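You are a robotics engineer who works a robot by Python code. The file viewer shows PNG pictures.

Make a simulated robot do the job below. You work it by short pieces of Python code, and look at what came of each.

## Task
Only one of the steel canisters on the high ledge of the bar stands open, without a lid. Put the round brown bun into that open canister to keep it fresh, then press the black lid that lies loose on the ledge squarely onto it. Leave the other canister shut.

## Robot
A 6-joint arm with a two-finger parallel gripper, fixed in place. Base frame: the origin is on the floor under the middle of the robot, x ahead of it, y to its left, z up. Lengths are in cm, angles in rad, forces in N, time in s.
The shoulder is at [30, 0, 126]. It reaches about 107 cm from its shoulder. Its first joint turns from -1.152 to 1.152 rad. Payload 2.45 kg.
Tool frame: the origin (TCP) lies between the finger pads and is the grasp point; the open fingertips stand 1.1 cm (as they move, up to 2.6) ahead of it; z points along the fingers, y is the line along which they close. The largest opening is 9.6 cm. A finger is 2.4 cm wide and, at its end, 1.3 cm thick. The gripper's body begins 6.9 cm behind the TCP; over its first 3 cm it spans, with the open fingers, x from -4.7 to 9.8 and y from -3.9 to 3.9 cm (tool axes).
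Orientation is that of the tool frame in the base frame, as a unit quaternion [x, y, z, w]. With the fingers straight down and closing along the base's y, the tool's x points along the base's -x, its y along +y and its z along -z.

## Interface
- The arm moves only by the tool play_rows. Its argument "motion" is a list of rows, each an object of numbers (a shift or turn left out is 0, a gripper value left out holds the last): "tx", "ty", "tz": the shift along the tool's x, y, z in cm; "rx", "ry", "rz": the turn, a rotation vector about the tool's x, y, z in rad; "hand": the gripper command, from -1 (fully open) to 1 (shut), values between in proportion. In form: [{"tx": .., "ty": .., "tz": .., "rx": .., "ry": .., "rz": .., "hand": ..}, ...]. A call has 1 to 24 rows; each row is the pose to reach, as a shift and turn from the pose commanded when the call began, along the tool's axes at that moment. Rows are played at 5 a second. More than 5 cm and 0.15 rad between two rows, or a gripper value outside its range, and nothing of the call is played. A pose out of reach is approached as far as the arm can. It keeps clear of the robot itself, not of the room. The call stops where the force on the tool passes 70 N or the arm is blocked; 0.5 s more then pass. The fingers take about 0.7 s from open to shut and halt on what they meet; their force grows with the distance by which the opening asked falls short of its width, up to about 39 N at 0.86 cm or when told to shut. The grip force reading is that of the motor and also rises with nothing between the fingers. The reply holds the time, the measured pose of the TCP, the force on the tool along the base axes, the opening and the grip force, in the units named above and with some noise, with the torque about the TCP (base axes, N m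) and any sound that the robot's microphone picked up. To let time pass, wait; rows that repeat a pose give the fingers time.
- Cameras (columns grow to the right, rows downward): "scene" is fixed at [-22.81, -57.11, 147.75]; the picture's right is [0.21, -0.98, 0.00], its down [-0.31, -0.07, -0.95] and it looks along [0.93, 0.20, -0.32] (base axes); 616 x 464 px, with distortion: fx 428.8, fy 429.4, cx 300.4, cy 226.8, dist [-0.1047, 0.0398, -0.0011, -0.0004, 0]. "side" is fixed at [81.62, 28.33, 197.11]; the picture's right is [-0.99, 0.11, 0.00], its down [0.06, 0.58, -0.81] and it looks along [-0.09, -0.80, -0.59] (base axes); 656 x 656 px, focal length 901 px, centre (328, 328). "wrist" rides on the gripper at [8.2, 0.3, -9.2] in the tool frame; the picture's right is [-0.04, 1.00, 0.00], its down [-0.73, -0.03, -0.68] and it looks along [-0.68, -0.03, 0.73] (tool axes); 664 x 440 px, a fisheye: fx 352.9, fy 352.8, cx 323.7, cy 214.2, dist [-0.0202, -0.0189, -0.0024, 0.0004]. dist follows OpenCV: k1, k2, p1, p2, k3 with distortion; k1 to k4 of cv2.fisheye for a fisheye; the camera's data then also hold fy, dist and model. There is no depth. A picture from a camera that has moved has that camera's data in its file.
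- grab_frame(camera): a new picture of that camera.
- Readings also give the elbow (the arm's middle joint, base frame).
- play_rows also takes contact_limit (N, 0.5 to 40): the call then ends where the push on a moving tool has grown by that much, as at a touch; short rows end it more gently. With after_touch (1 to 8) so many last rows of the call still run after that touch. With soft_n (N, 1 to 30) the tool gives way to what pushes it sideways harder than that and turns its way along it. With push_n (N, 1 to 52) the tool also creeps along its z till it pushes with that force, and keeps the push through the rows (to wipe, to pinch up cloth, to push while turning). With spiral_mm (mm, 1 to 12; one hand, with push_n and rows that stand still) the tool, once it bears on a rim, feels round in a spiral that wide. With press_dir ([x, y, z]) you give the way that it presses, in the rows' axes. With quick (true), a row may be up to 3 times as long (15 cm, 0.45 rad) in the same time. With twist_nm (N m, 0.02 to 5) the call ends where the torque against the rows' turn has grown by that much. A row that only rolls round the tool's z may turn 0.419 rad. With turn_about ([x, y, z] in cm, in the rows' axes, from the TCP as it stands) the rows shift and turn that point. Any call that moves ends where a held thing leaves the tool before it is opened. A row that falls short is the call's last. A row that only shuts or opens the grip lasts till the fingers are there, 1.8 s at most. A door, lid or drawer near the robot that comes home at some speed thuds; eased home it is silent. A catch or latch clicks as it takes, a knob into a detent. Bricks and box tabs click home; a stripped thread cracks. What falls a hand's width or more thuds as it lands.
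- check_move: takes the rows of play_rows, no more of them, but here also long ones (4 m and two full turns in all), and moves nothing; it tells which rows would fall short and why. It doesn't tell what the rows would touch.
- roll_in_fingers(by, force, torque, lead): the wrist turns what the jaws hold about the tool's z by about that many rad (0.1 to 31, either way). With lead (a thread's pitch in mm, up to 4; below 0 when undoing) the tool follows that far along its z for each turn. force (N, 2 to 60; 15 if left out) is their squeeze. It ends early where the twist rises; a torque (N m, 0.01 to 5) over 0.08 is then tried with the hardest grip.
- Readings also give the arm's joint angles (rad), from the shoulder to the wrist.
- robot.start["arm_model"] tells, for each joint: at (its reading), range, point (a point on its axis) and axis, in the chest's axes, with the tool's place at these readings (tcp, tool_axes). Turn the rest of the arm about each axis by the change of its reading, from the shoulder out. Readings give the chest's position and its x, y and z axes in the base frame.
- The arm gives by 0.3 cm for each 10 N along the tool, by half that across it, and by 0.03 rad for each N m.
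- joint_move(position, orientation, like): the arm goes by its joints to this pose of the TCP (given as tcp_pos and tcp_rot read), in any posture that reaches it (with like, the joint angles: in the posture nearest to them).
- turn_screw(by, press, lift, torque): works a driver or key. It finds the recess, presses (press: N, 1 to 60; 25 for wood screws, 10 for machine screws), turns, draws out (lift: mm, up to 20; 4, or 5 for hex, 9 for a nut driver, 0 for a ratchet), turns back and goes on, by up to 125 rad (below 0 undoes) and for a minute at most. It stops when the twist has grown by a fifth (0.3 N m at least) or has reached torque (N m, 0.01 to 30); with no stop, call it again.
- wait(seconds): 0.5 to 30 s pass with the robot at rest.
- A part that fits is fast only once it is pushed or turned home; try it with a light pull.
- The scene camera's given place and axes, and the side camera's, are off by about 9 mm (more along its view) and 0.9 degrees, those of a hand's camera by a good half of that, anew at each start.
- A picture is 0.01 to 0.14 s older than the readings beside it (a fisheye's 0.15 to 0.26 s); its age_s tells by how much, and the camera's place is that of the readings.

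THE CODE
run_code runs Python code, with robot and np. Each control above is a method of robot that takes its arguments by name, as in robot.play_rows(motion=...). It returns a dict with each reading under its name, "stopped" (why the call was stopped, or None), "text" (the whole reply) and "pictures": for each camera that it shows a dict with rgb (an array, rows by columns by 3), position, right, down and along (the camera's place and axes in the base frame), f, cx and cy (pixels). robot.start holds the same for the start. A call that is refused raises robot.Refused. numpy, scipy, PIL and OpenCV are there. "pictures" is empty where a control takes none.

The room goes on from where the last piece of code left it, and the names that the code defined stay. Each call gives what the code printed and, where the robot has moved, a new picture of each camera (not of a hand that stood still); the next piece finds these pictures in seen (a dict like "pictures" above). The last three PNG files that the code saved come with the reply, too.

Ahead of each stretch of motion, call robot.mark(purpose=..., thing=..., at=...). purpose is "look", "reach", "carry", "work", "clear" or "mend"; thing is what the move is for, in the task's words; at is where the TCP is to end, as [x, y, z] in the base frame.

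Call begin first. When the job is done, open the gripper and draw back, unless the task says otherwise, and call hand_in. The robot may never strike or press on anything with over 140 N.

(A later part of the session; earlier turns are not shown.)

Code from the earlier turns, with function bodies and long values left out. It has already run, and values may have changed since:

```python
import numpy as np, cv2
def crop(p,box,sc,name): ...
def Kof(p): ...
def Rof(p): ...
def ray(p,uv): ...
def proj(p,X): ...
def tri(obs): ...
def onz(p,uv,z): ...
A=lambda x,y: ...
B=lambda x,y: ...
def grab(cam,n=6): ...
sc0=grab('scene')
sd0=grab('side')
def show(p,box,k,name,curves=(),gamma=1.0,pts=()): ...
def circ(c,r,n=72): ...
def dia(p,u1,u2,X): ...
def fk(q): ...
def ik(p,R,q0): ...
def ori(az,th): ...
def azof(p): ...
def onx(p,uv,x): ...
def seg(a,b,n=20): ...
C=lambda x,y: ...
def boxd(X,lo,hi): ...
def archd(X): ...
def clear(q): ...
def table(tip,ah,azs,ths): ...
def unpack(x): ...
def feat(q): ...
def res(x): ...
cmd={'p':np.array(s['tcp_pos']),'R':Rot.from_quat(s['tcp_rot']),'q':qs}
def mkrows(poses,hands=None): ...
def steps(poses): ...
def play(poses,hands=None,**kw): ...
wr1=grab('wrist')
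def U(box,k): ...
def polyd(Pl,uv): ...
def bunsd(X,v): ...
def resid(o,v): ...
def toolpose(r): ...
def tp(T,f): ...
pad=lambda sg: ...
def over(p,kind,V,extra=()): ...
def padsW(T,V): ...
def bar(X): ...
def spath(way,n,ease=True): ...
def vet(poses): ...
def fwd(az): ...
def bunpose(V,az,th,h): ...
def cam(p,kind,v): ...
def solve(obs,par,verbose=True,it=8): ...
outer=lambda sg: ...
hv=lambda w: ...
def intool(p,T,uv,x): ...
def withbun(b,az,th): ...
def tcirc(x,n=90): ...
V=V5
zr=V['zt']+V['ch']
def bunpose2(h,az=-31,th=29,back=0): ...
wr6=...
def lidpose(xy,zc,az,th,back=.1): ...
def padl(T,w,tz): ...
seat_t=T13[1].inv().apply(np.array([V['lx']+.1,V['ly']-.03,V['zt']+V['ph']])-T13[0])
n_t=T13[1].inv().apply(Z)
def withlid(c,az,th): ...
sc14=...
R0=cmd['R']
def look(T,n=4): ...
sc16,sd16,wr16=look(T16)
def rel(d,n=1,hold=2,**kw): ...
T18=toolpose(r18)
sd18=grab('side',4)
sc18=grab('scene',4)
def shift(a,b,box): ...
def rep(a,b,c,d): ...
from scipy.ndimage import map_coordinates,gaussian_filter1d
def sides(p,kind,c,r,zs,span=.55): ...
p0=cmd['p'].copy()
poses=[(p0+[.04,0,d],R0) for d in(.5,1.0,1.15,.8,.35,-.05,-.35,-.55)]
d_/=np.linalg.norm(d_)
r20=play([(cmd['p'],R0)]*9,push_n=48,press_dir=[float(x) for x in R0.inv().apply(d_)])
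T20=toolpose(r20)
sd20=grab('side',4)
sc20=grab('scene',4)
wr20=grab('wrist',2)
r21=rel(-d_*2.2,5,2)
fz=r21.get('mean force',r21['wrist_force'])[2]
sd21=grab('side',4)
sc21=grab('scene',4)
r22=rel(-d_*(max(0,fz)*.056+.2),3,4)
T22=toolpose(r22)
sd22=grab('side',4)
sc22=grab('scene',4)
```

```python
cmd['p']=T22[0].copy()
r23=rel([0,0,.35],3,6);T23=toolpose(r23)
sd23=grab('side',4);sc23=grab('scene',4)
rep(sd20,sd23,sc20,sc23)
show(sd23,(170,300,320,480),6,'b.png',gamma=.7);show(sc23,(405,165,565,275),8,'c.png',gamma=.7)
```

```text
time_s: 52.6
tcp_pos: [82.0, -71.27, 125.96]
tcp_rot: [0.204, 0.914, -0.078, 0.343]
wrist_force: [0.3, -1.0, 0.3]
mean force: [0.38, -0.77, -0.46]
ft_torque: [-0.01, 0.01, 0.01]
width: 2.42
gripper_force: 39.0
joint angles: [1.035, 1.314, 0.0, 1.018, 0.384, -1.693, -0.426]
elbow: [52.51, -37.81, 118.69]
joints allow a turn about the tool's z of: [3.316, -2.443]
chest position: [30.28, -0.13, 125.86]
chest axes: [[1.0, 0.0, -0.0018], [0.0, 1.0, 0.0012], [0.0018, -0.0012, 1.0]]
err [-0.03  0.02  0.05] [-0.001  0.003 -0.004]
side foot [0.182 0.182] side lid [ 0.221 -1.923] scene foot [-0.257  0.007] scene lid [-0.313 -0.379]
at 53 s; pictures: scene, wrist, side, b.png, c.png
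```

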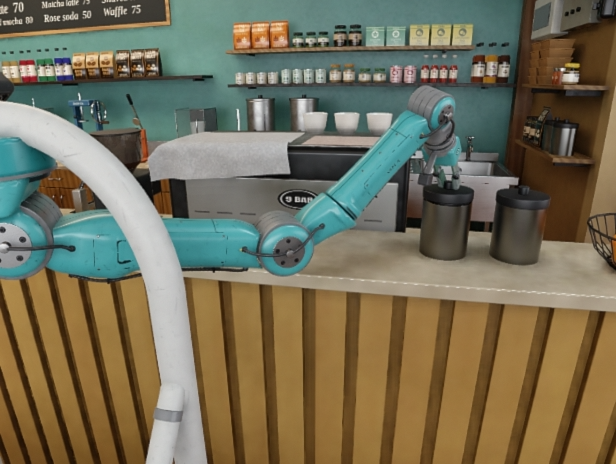

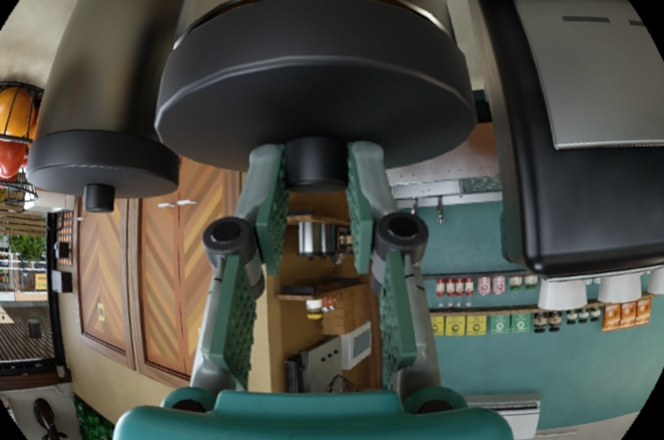

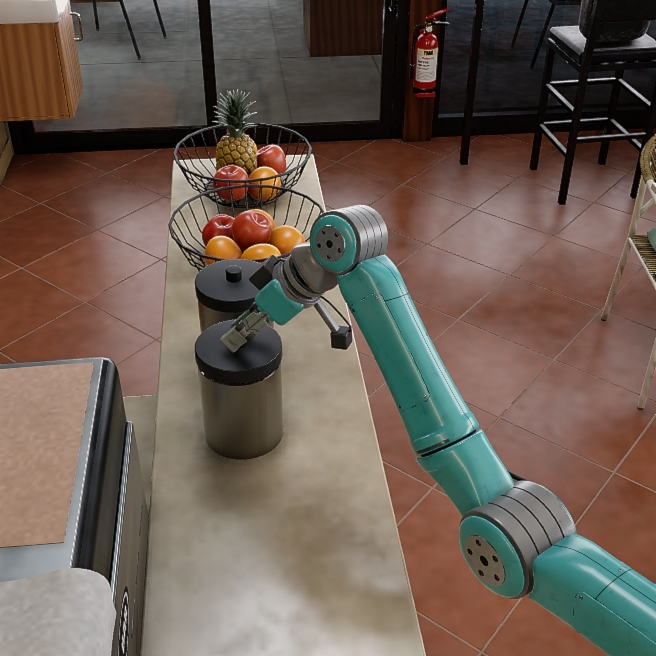

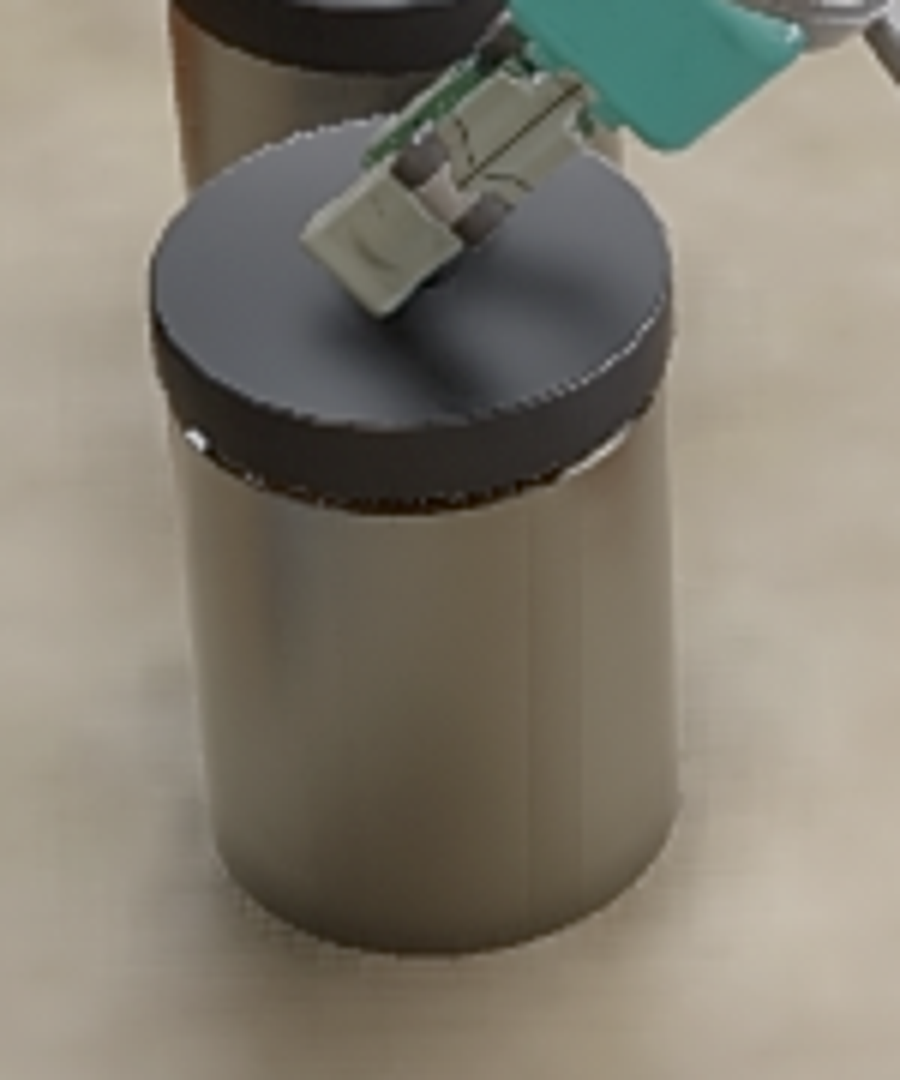

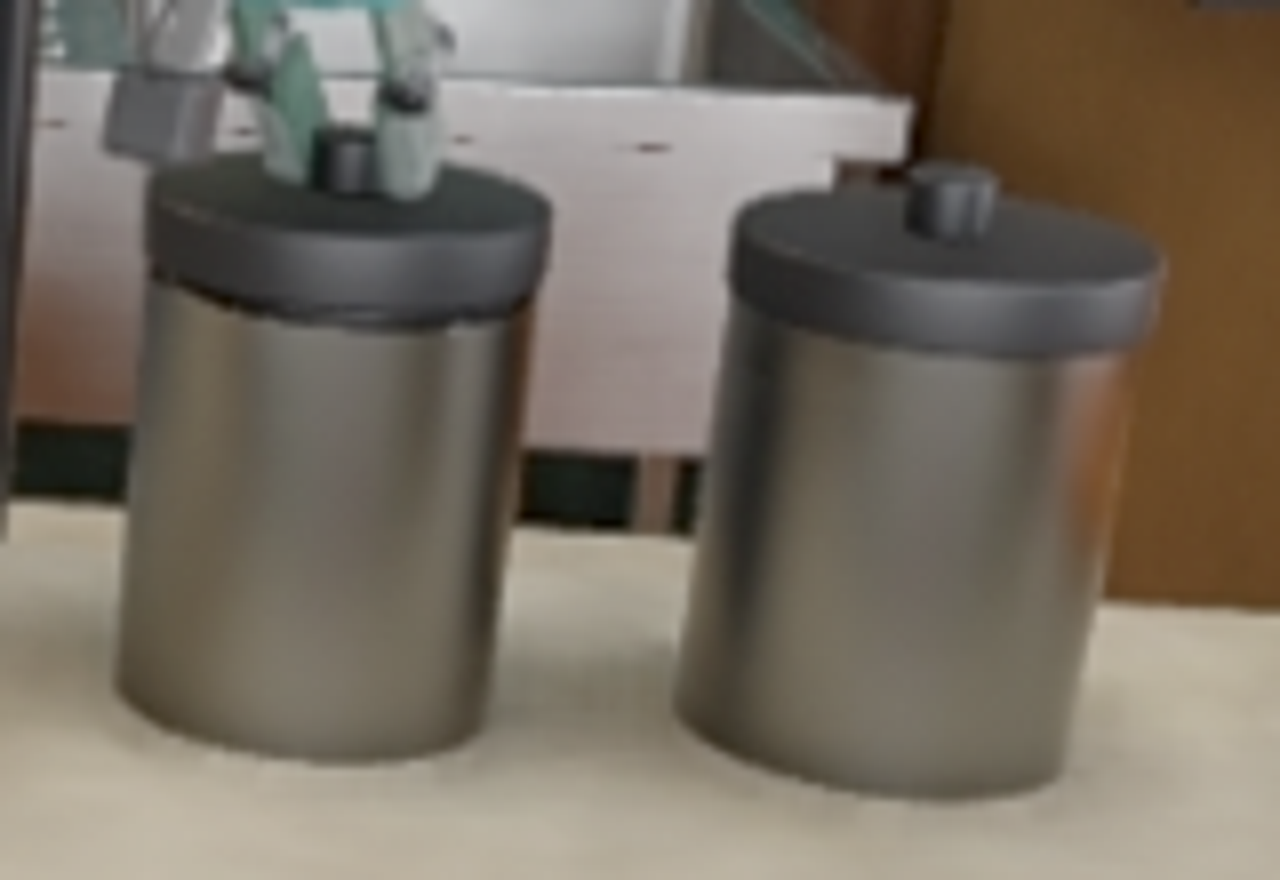

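```python
p0=cmd['p'].copy()
robot.mark(purpose='work',thing='black lid',at=[82.0,-71.3,125.4])
poses=[(p0+[0,0,d],R0) for d in(.7,1.5,1.9,1.9,1.4,.8,.4,.05,-.3,-.65,-.95)]
r24=play(poses)
r25=play([(cmd['p'],R0)]*7,push_n=30,press_dir=[float(x) for x in R0.inv().apply(d_)]);T25=toolpose(r25)
print('seat',T25[0]+T25[1].apply(seat_t)-[V['cx'],V['cy'],zr])
sd25=grab('side',4);sc25=grab('scene',4)
rep(sd20,sd25,sc20,sc25)
for p,k in((sd25,'sd'),(sc25,'sc')): print(k,sides(p,k,(V['cx'],V['cy']),5.95,zr+np.linspace(.4,1.6,6))[:2],sides(p,k,(V['cx'],V['cy']),5.77,zr-np.linspace(1.2,3.2,6))[:2])
show(sd25,(170,300,320,480),6,'b.png',gamma=.7);show(sc25,(405,165,565,275),8,'c.png',gamma=.7)
```

```text
time_s: 55.0
tcp_pos: [82.07, -71.32, 125.55]
tcp_rot: [0.203, 0.913, -0.079, 0.345]
wrist_force: [1.5, -1.7, 7.6]
ft_torque: [-0.1, 0.01, 0.0]
width: 2.42
gripper_force: 38.8
joint angles: [1.037, 1.302, 0.0, 1.028, 0.384, -1.688, -0.428]
elbow: [52.15, -38.08, 118.11]
joints allow a turn about the tool's z of: [3.316, -2.443]
chest position: [30.27, -0.11, 125.86]
chest axes: [[1.0, 0.0, -0.0017], [0.0, 1.0, 0.001], [0.0017, -0.001, 1.0]]
err [ 0.04 -0.03  0.59] [-0.005 -0.001 -0.003]
time_s: 56.6
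tcp_pos: [82.03, -71.29, 125.53]
tcp_rot: [0.203, 0.91, -0.08, 0.352]
wrist_force: [1.2, -1.5, 30.3]
mean force: [0.8, -1.73, 25.57]
ft_torque: [0.09, -0.25, -0.01]
width: 2.42
gripper_force: 38.7
joint angles: [1.038, 1.292, 0.0, 1.042, 0.393, -1.676, -0.426]
elbow: [52.25, -37.64, 117.59]
joints allow a turn about the tool's z of: [3.316, -2.443]
chest position: [30.11, -0.02, 125.95]
chest axes: [[1.0, 0.0, -0.0012], [0.0, 1.0, 0.0003], [0.0012, -0.0003, 1.0]]
err [0.   0.   0.57] [-0.01  -0.015 -0.004]
seat [-0.21   0.294  0.012]
side foot [0.251 0.242] side lid [0.235 0.293] scene foot [-0.322  0.039] scene lid [-0.268 -0.038]
sd (np.float64(-0.11), np.float64(6.01)) (np.float64(-0.09), np.float64(5.78))
sc (np.float64(0.22), np.float64(6.0)) (np.float64(0.255), np.float64(5.805))
at 57 s; pictures: scene, wrist, side, b.png, c.png
```

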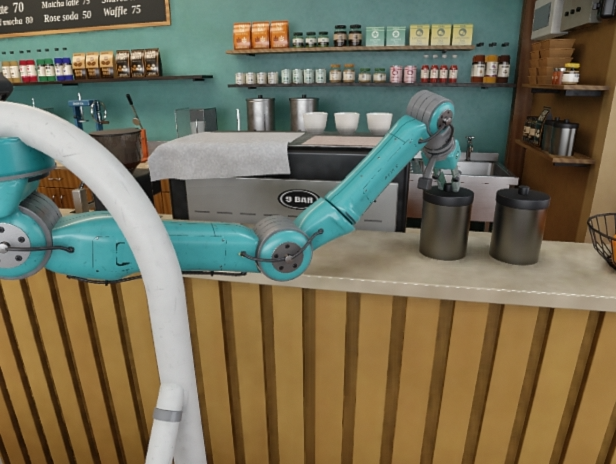

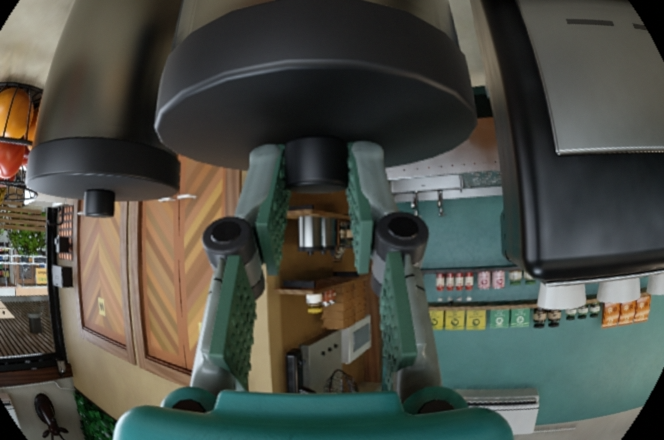

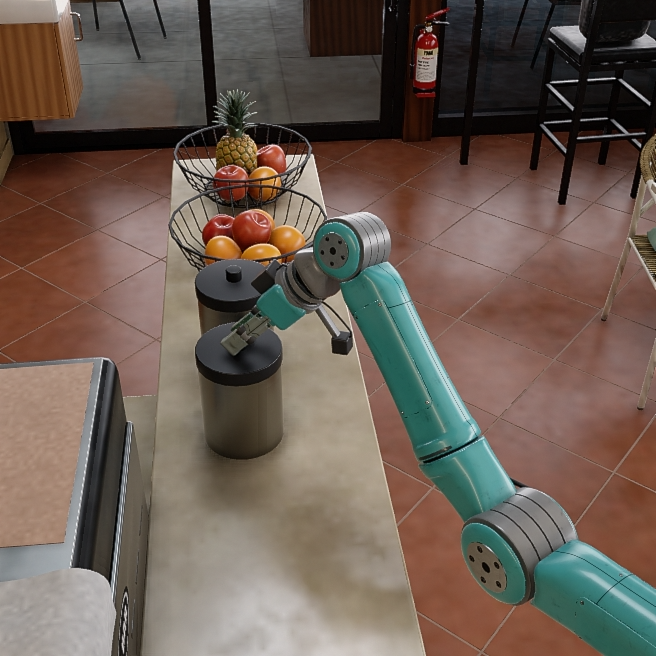

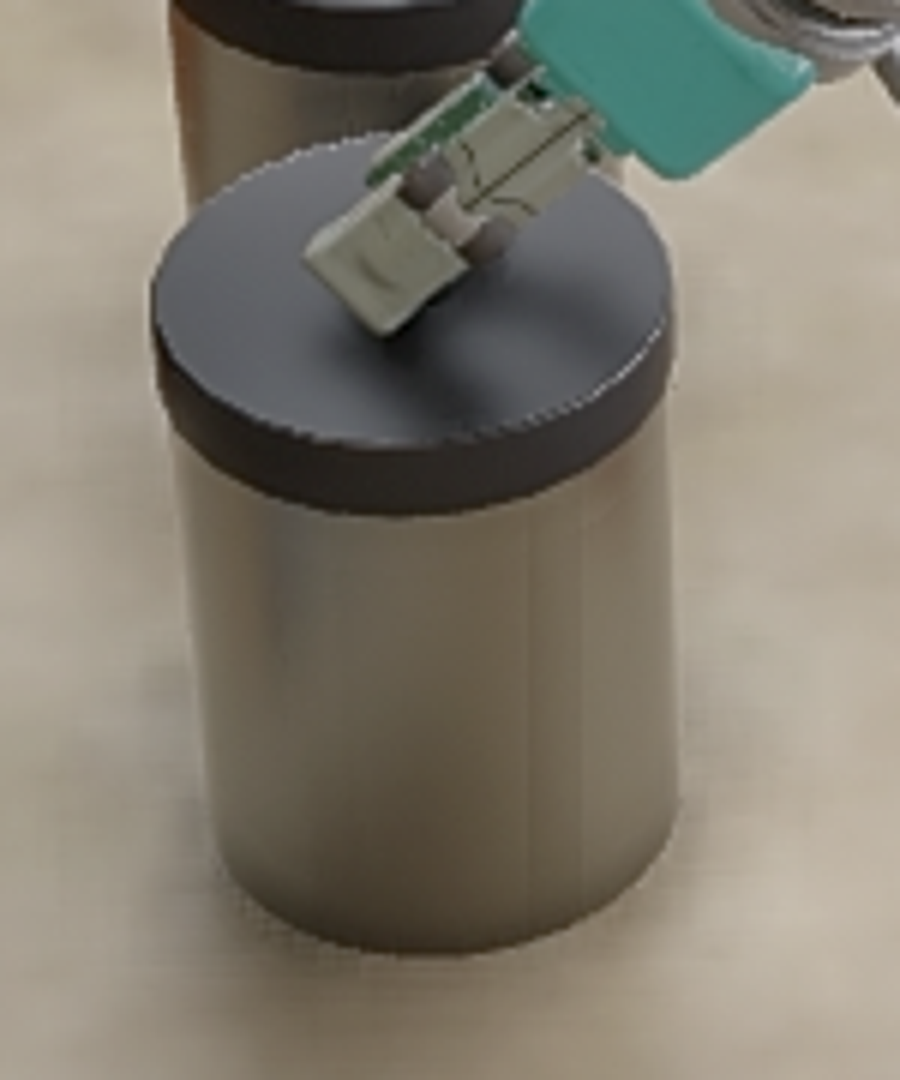

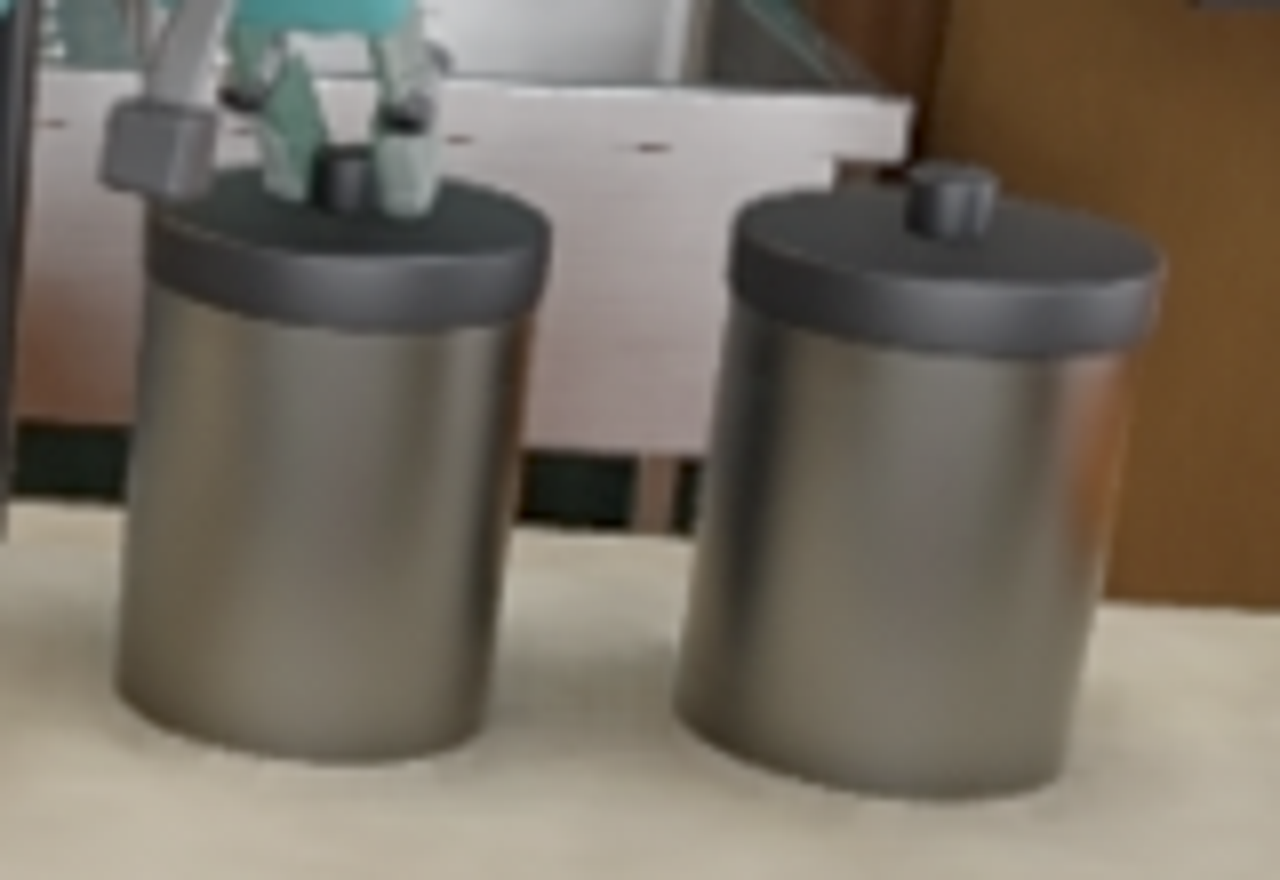

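```python
cmd['R']=R0;cmd['p']=T25[0]+d_*1.7;p0=cmd['p'].copy();p1=p0-d_*1.3
goal=(np.array([77.5,-68.8,133.5]),ori(-28,48))
sv=dict(cmd);cmd['p']=p1;ret=spath([(p1+[-.9,.45,2.8],ori(-25,42.5)),goal],7);cmd.update(sv)
poses=[(p0-d_*x,R0) for x in(.5,1.0,1.3)]+[(p1,R0)]+ret
hands=[1,1,1,hv(5)]+[-1]*len(ret)
vet(poses)
c=robot.check_move(motion=mkrows(poses));print(c['text'])
if 'every row' in c['text']:
    robot.mark(purpose='clear',thing='black lid',at=[float(x) for x in goal[0]])
    r26=play(poses,hands)
    sd26=grab('side',5);sc26=grab('scene',5);wr26=grab('wrist',2)
    rep(sd25,sd26,sc25,sc26)
    for p,k in((sd26,'sd'),(sc26,'sc')): print(k,sides(p,k,(V['cx'],V['cy']),5.95,zr+np.linspace(.4,1.6,6))[:2],sides(p,k,(V['cx'],V['cy']),5.77,zr-np.linspace(1.2,3.2,6))[:2])
    print('other canister',shift(sc0,sc26,(484,180,556,270)))
    show(sd26,(170,250,320,480),5,'b.png',gamma=.7);show(sc26,(405,165,565,275),8,'c.png',gamma=.7)
```

```text
[ 82.1 -71.4 124.3] [ 1.03  1.29  1.02  0.38 -1.67 -0.43] 0.0 [14.5 14.5 15.6]
[ 82.1 -71.3 124.8] [ 1.03  1.3   1.02  0.38 -1.68 -0.43] 0.0 [14.8 14.8 16.1]
[ 82.1 -71.3 125.1] [ 1.03  1.3   1.01  0.38 -1.68 -0.43] 0.0 [14.9 14.9 16.4]
[ 82.1 -71.3 125.1] [ 1.03  1.3   1.01  0.38 -1.68 -0.43] 0.0 [14.9 14.9 16.4]
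[ 81.8 -71.2 126. ] [ 1.04  1.31  1.02  0.39 -1.69 -0.43] 0.0 [15.2 15.2 17.2]
[ 81.4 -71.  127.3] [ 1.04  1.32  1.04  0.4  -1.7  -0.42] 0.0 [15.6 15.6 18.5]
[ 80.7 -70.6 128.9] [ 1.05  1.32  1.07  0.41 -1.72 -0.4 ] 0.0 [15.9 15.9 20. ]
[ 79.8 -70.1 130.4] [ 1.06  1.32  1.12  0.42 -1.74 -0.38] 0.0 [16.  16.  21.3]
[ 78.8 -69.6 131.8] [ 1.06  1.31  1.18  0.42 -1.76 -0.36] 0.0 [16.  16.  22.4]
[ 78.  -69.1 132.9] [ 1.07  1.3   1.22  0.43 -1.78 -0.33] 0.0 [16.  16.  23.2]
[ 77.5 -68.8 133.5] [ 1.08  1.3   1.25  0.44 -1.78 -0.32] 0.0 [16.  16.  23.7]
[1.884 0.03 ]
every row is in reach
time_s: 59.6
tcp_pos: [77.54, -68.91, 133.36]
tcp_rot: [0.223, 0.887, -0.099, 0.392]
wrist_force: [0.0, 0.1, 0.1]
ft_torque: [0.0, 0.02, -0.05]
width: 9.6
gripper_force: 0.1
joint angles: [1.077, 1.297, 0.0, 1.257, 0.431, -1.789, -0.319]
elbow: [50.88, -38.88, 117.95]
joints allow a turn about the tool's z of: [3.316, -2.618]
chest position: [30.19, -0.06, 125.95]
chest axes: [[1.0, 0.0, -0.0018], [0.0, 1.0, 0.0011], [0.0018, -0.0011, 1.0]]
err [ 0.04 -0.11 -0.14] [ 0.002  0.005 -0.004]
side foot [-0.08  -0.003] side lid [-0.009  0.35 ] scene foot [-0.077 -0.004] scene lid [-0.139 -0.175]
sd (np.float64(-0.08), np.float64(6.0)) (np.float64(-0.075), np.float64(5.785))
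sc (np.float64(0.28), np.float64(5.98)) (np.float64(0.27), np.float64(5.81))
other canister [0.01  0.006]
at 60 s; pictures: scene, wrist, side, b.png, c.png
```

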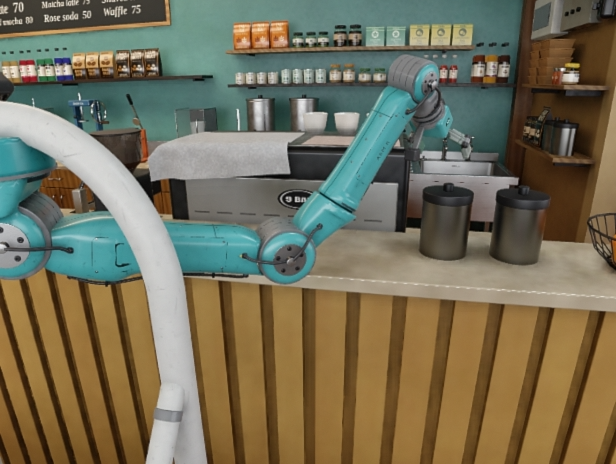

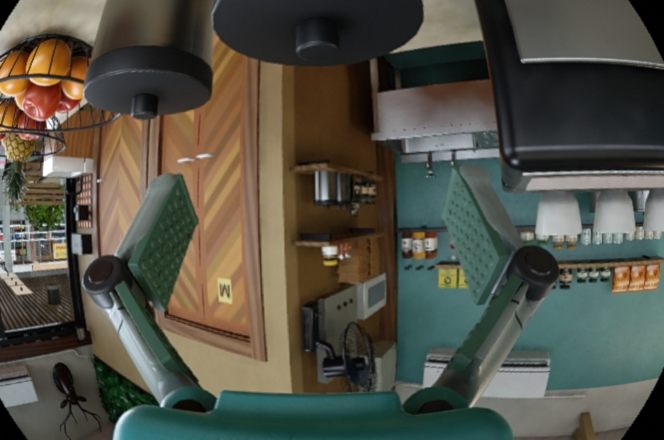

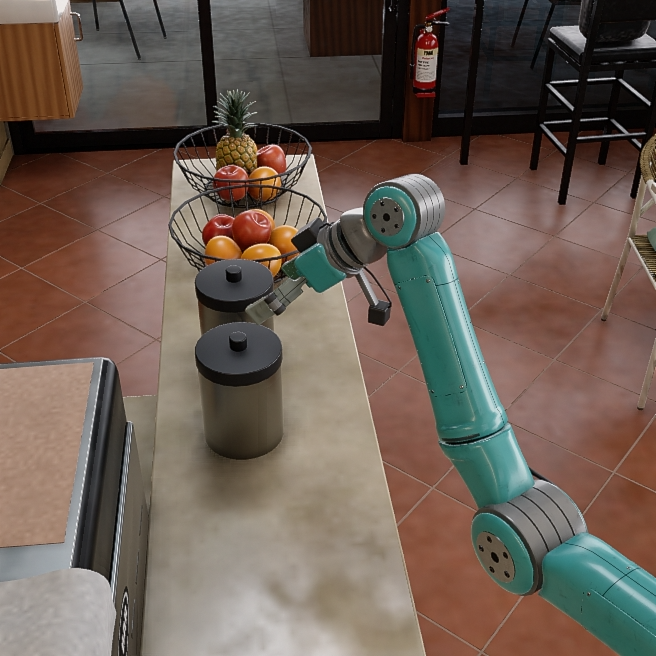

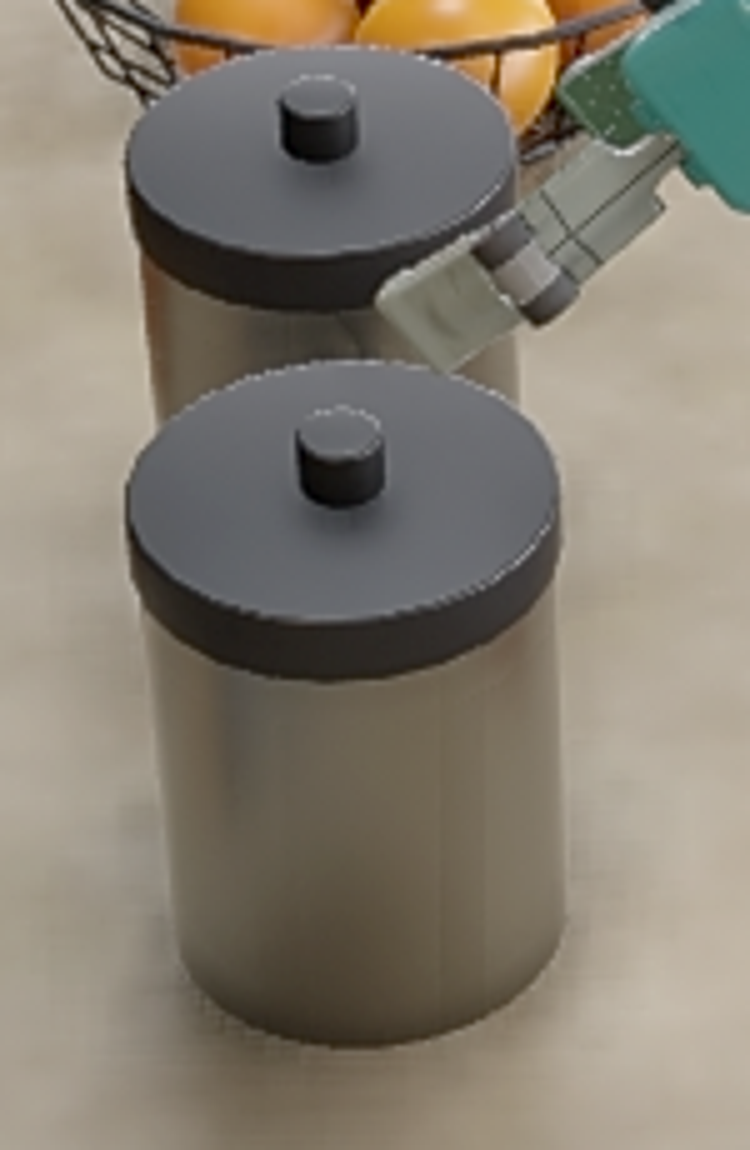

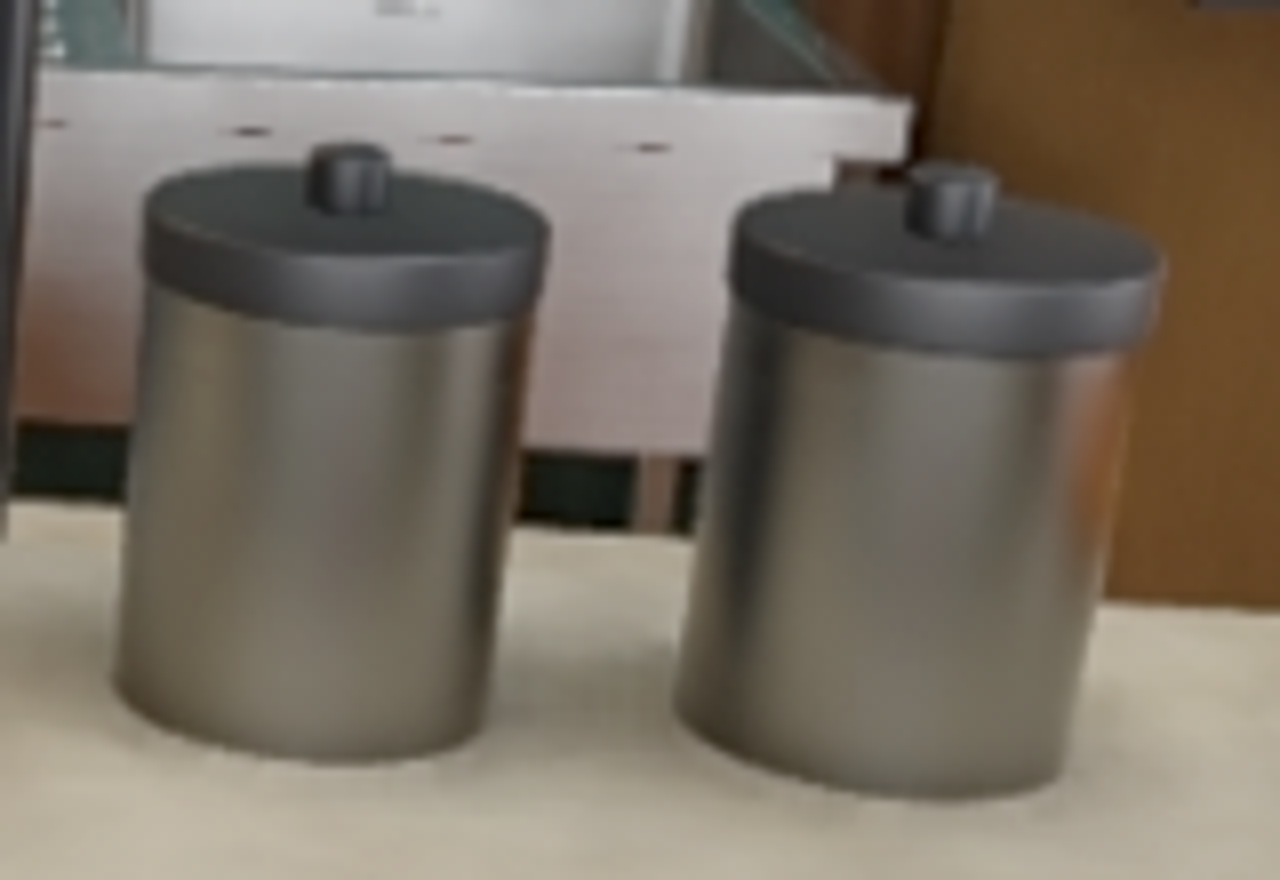

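Request:
hand_in()

```text
Handed in.
```

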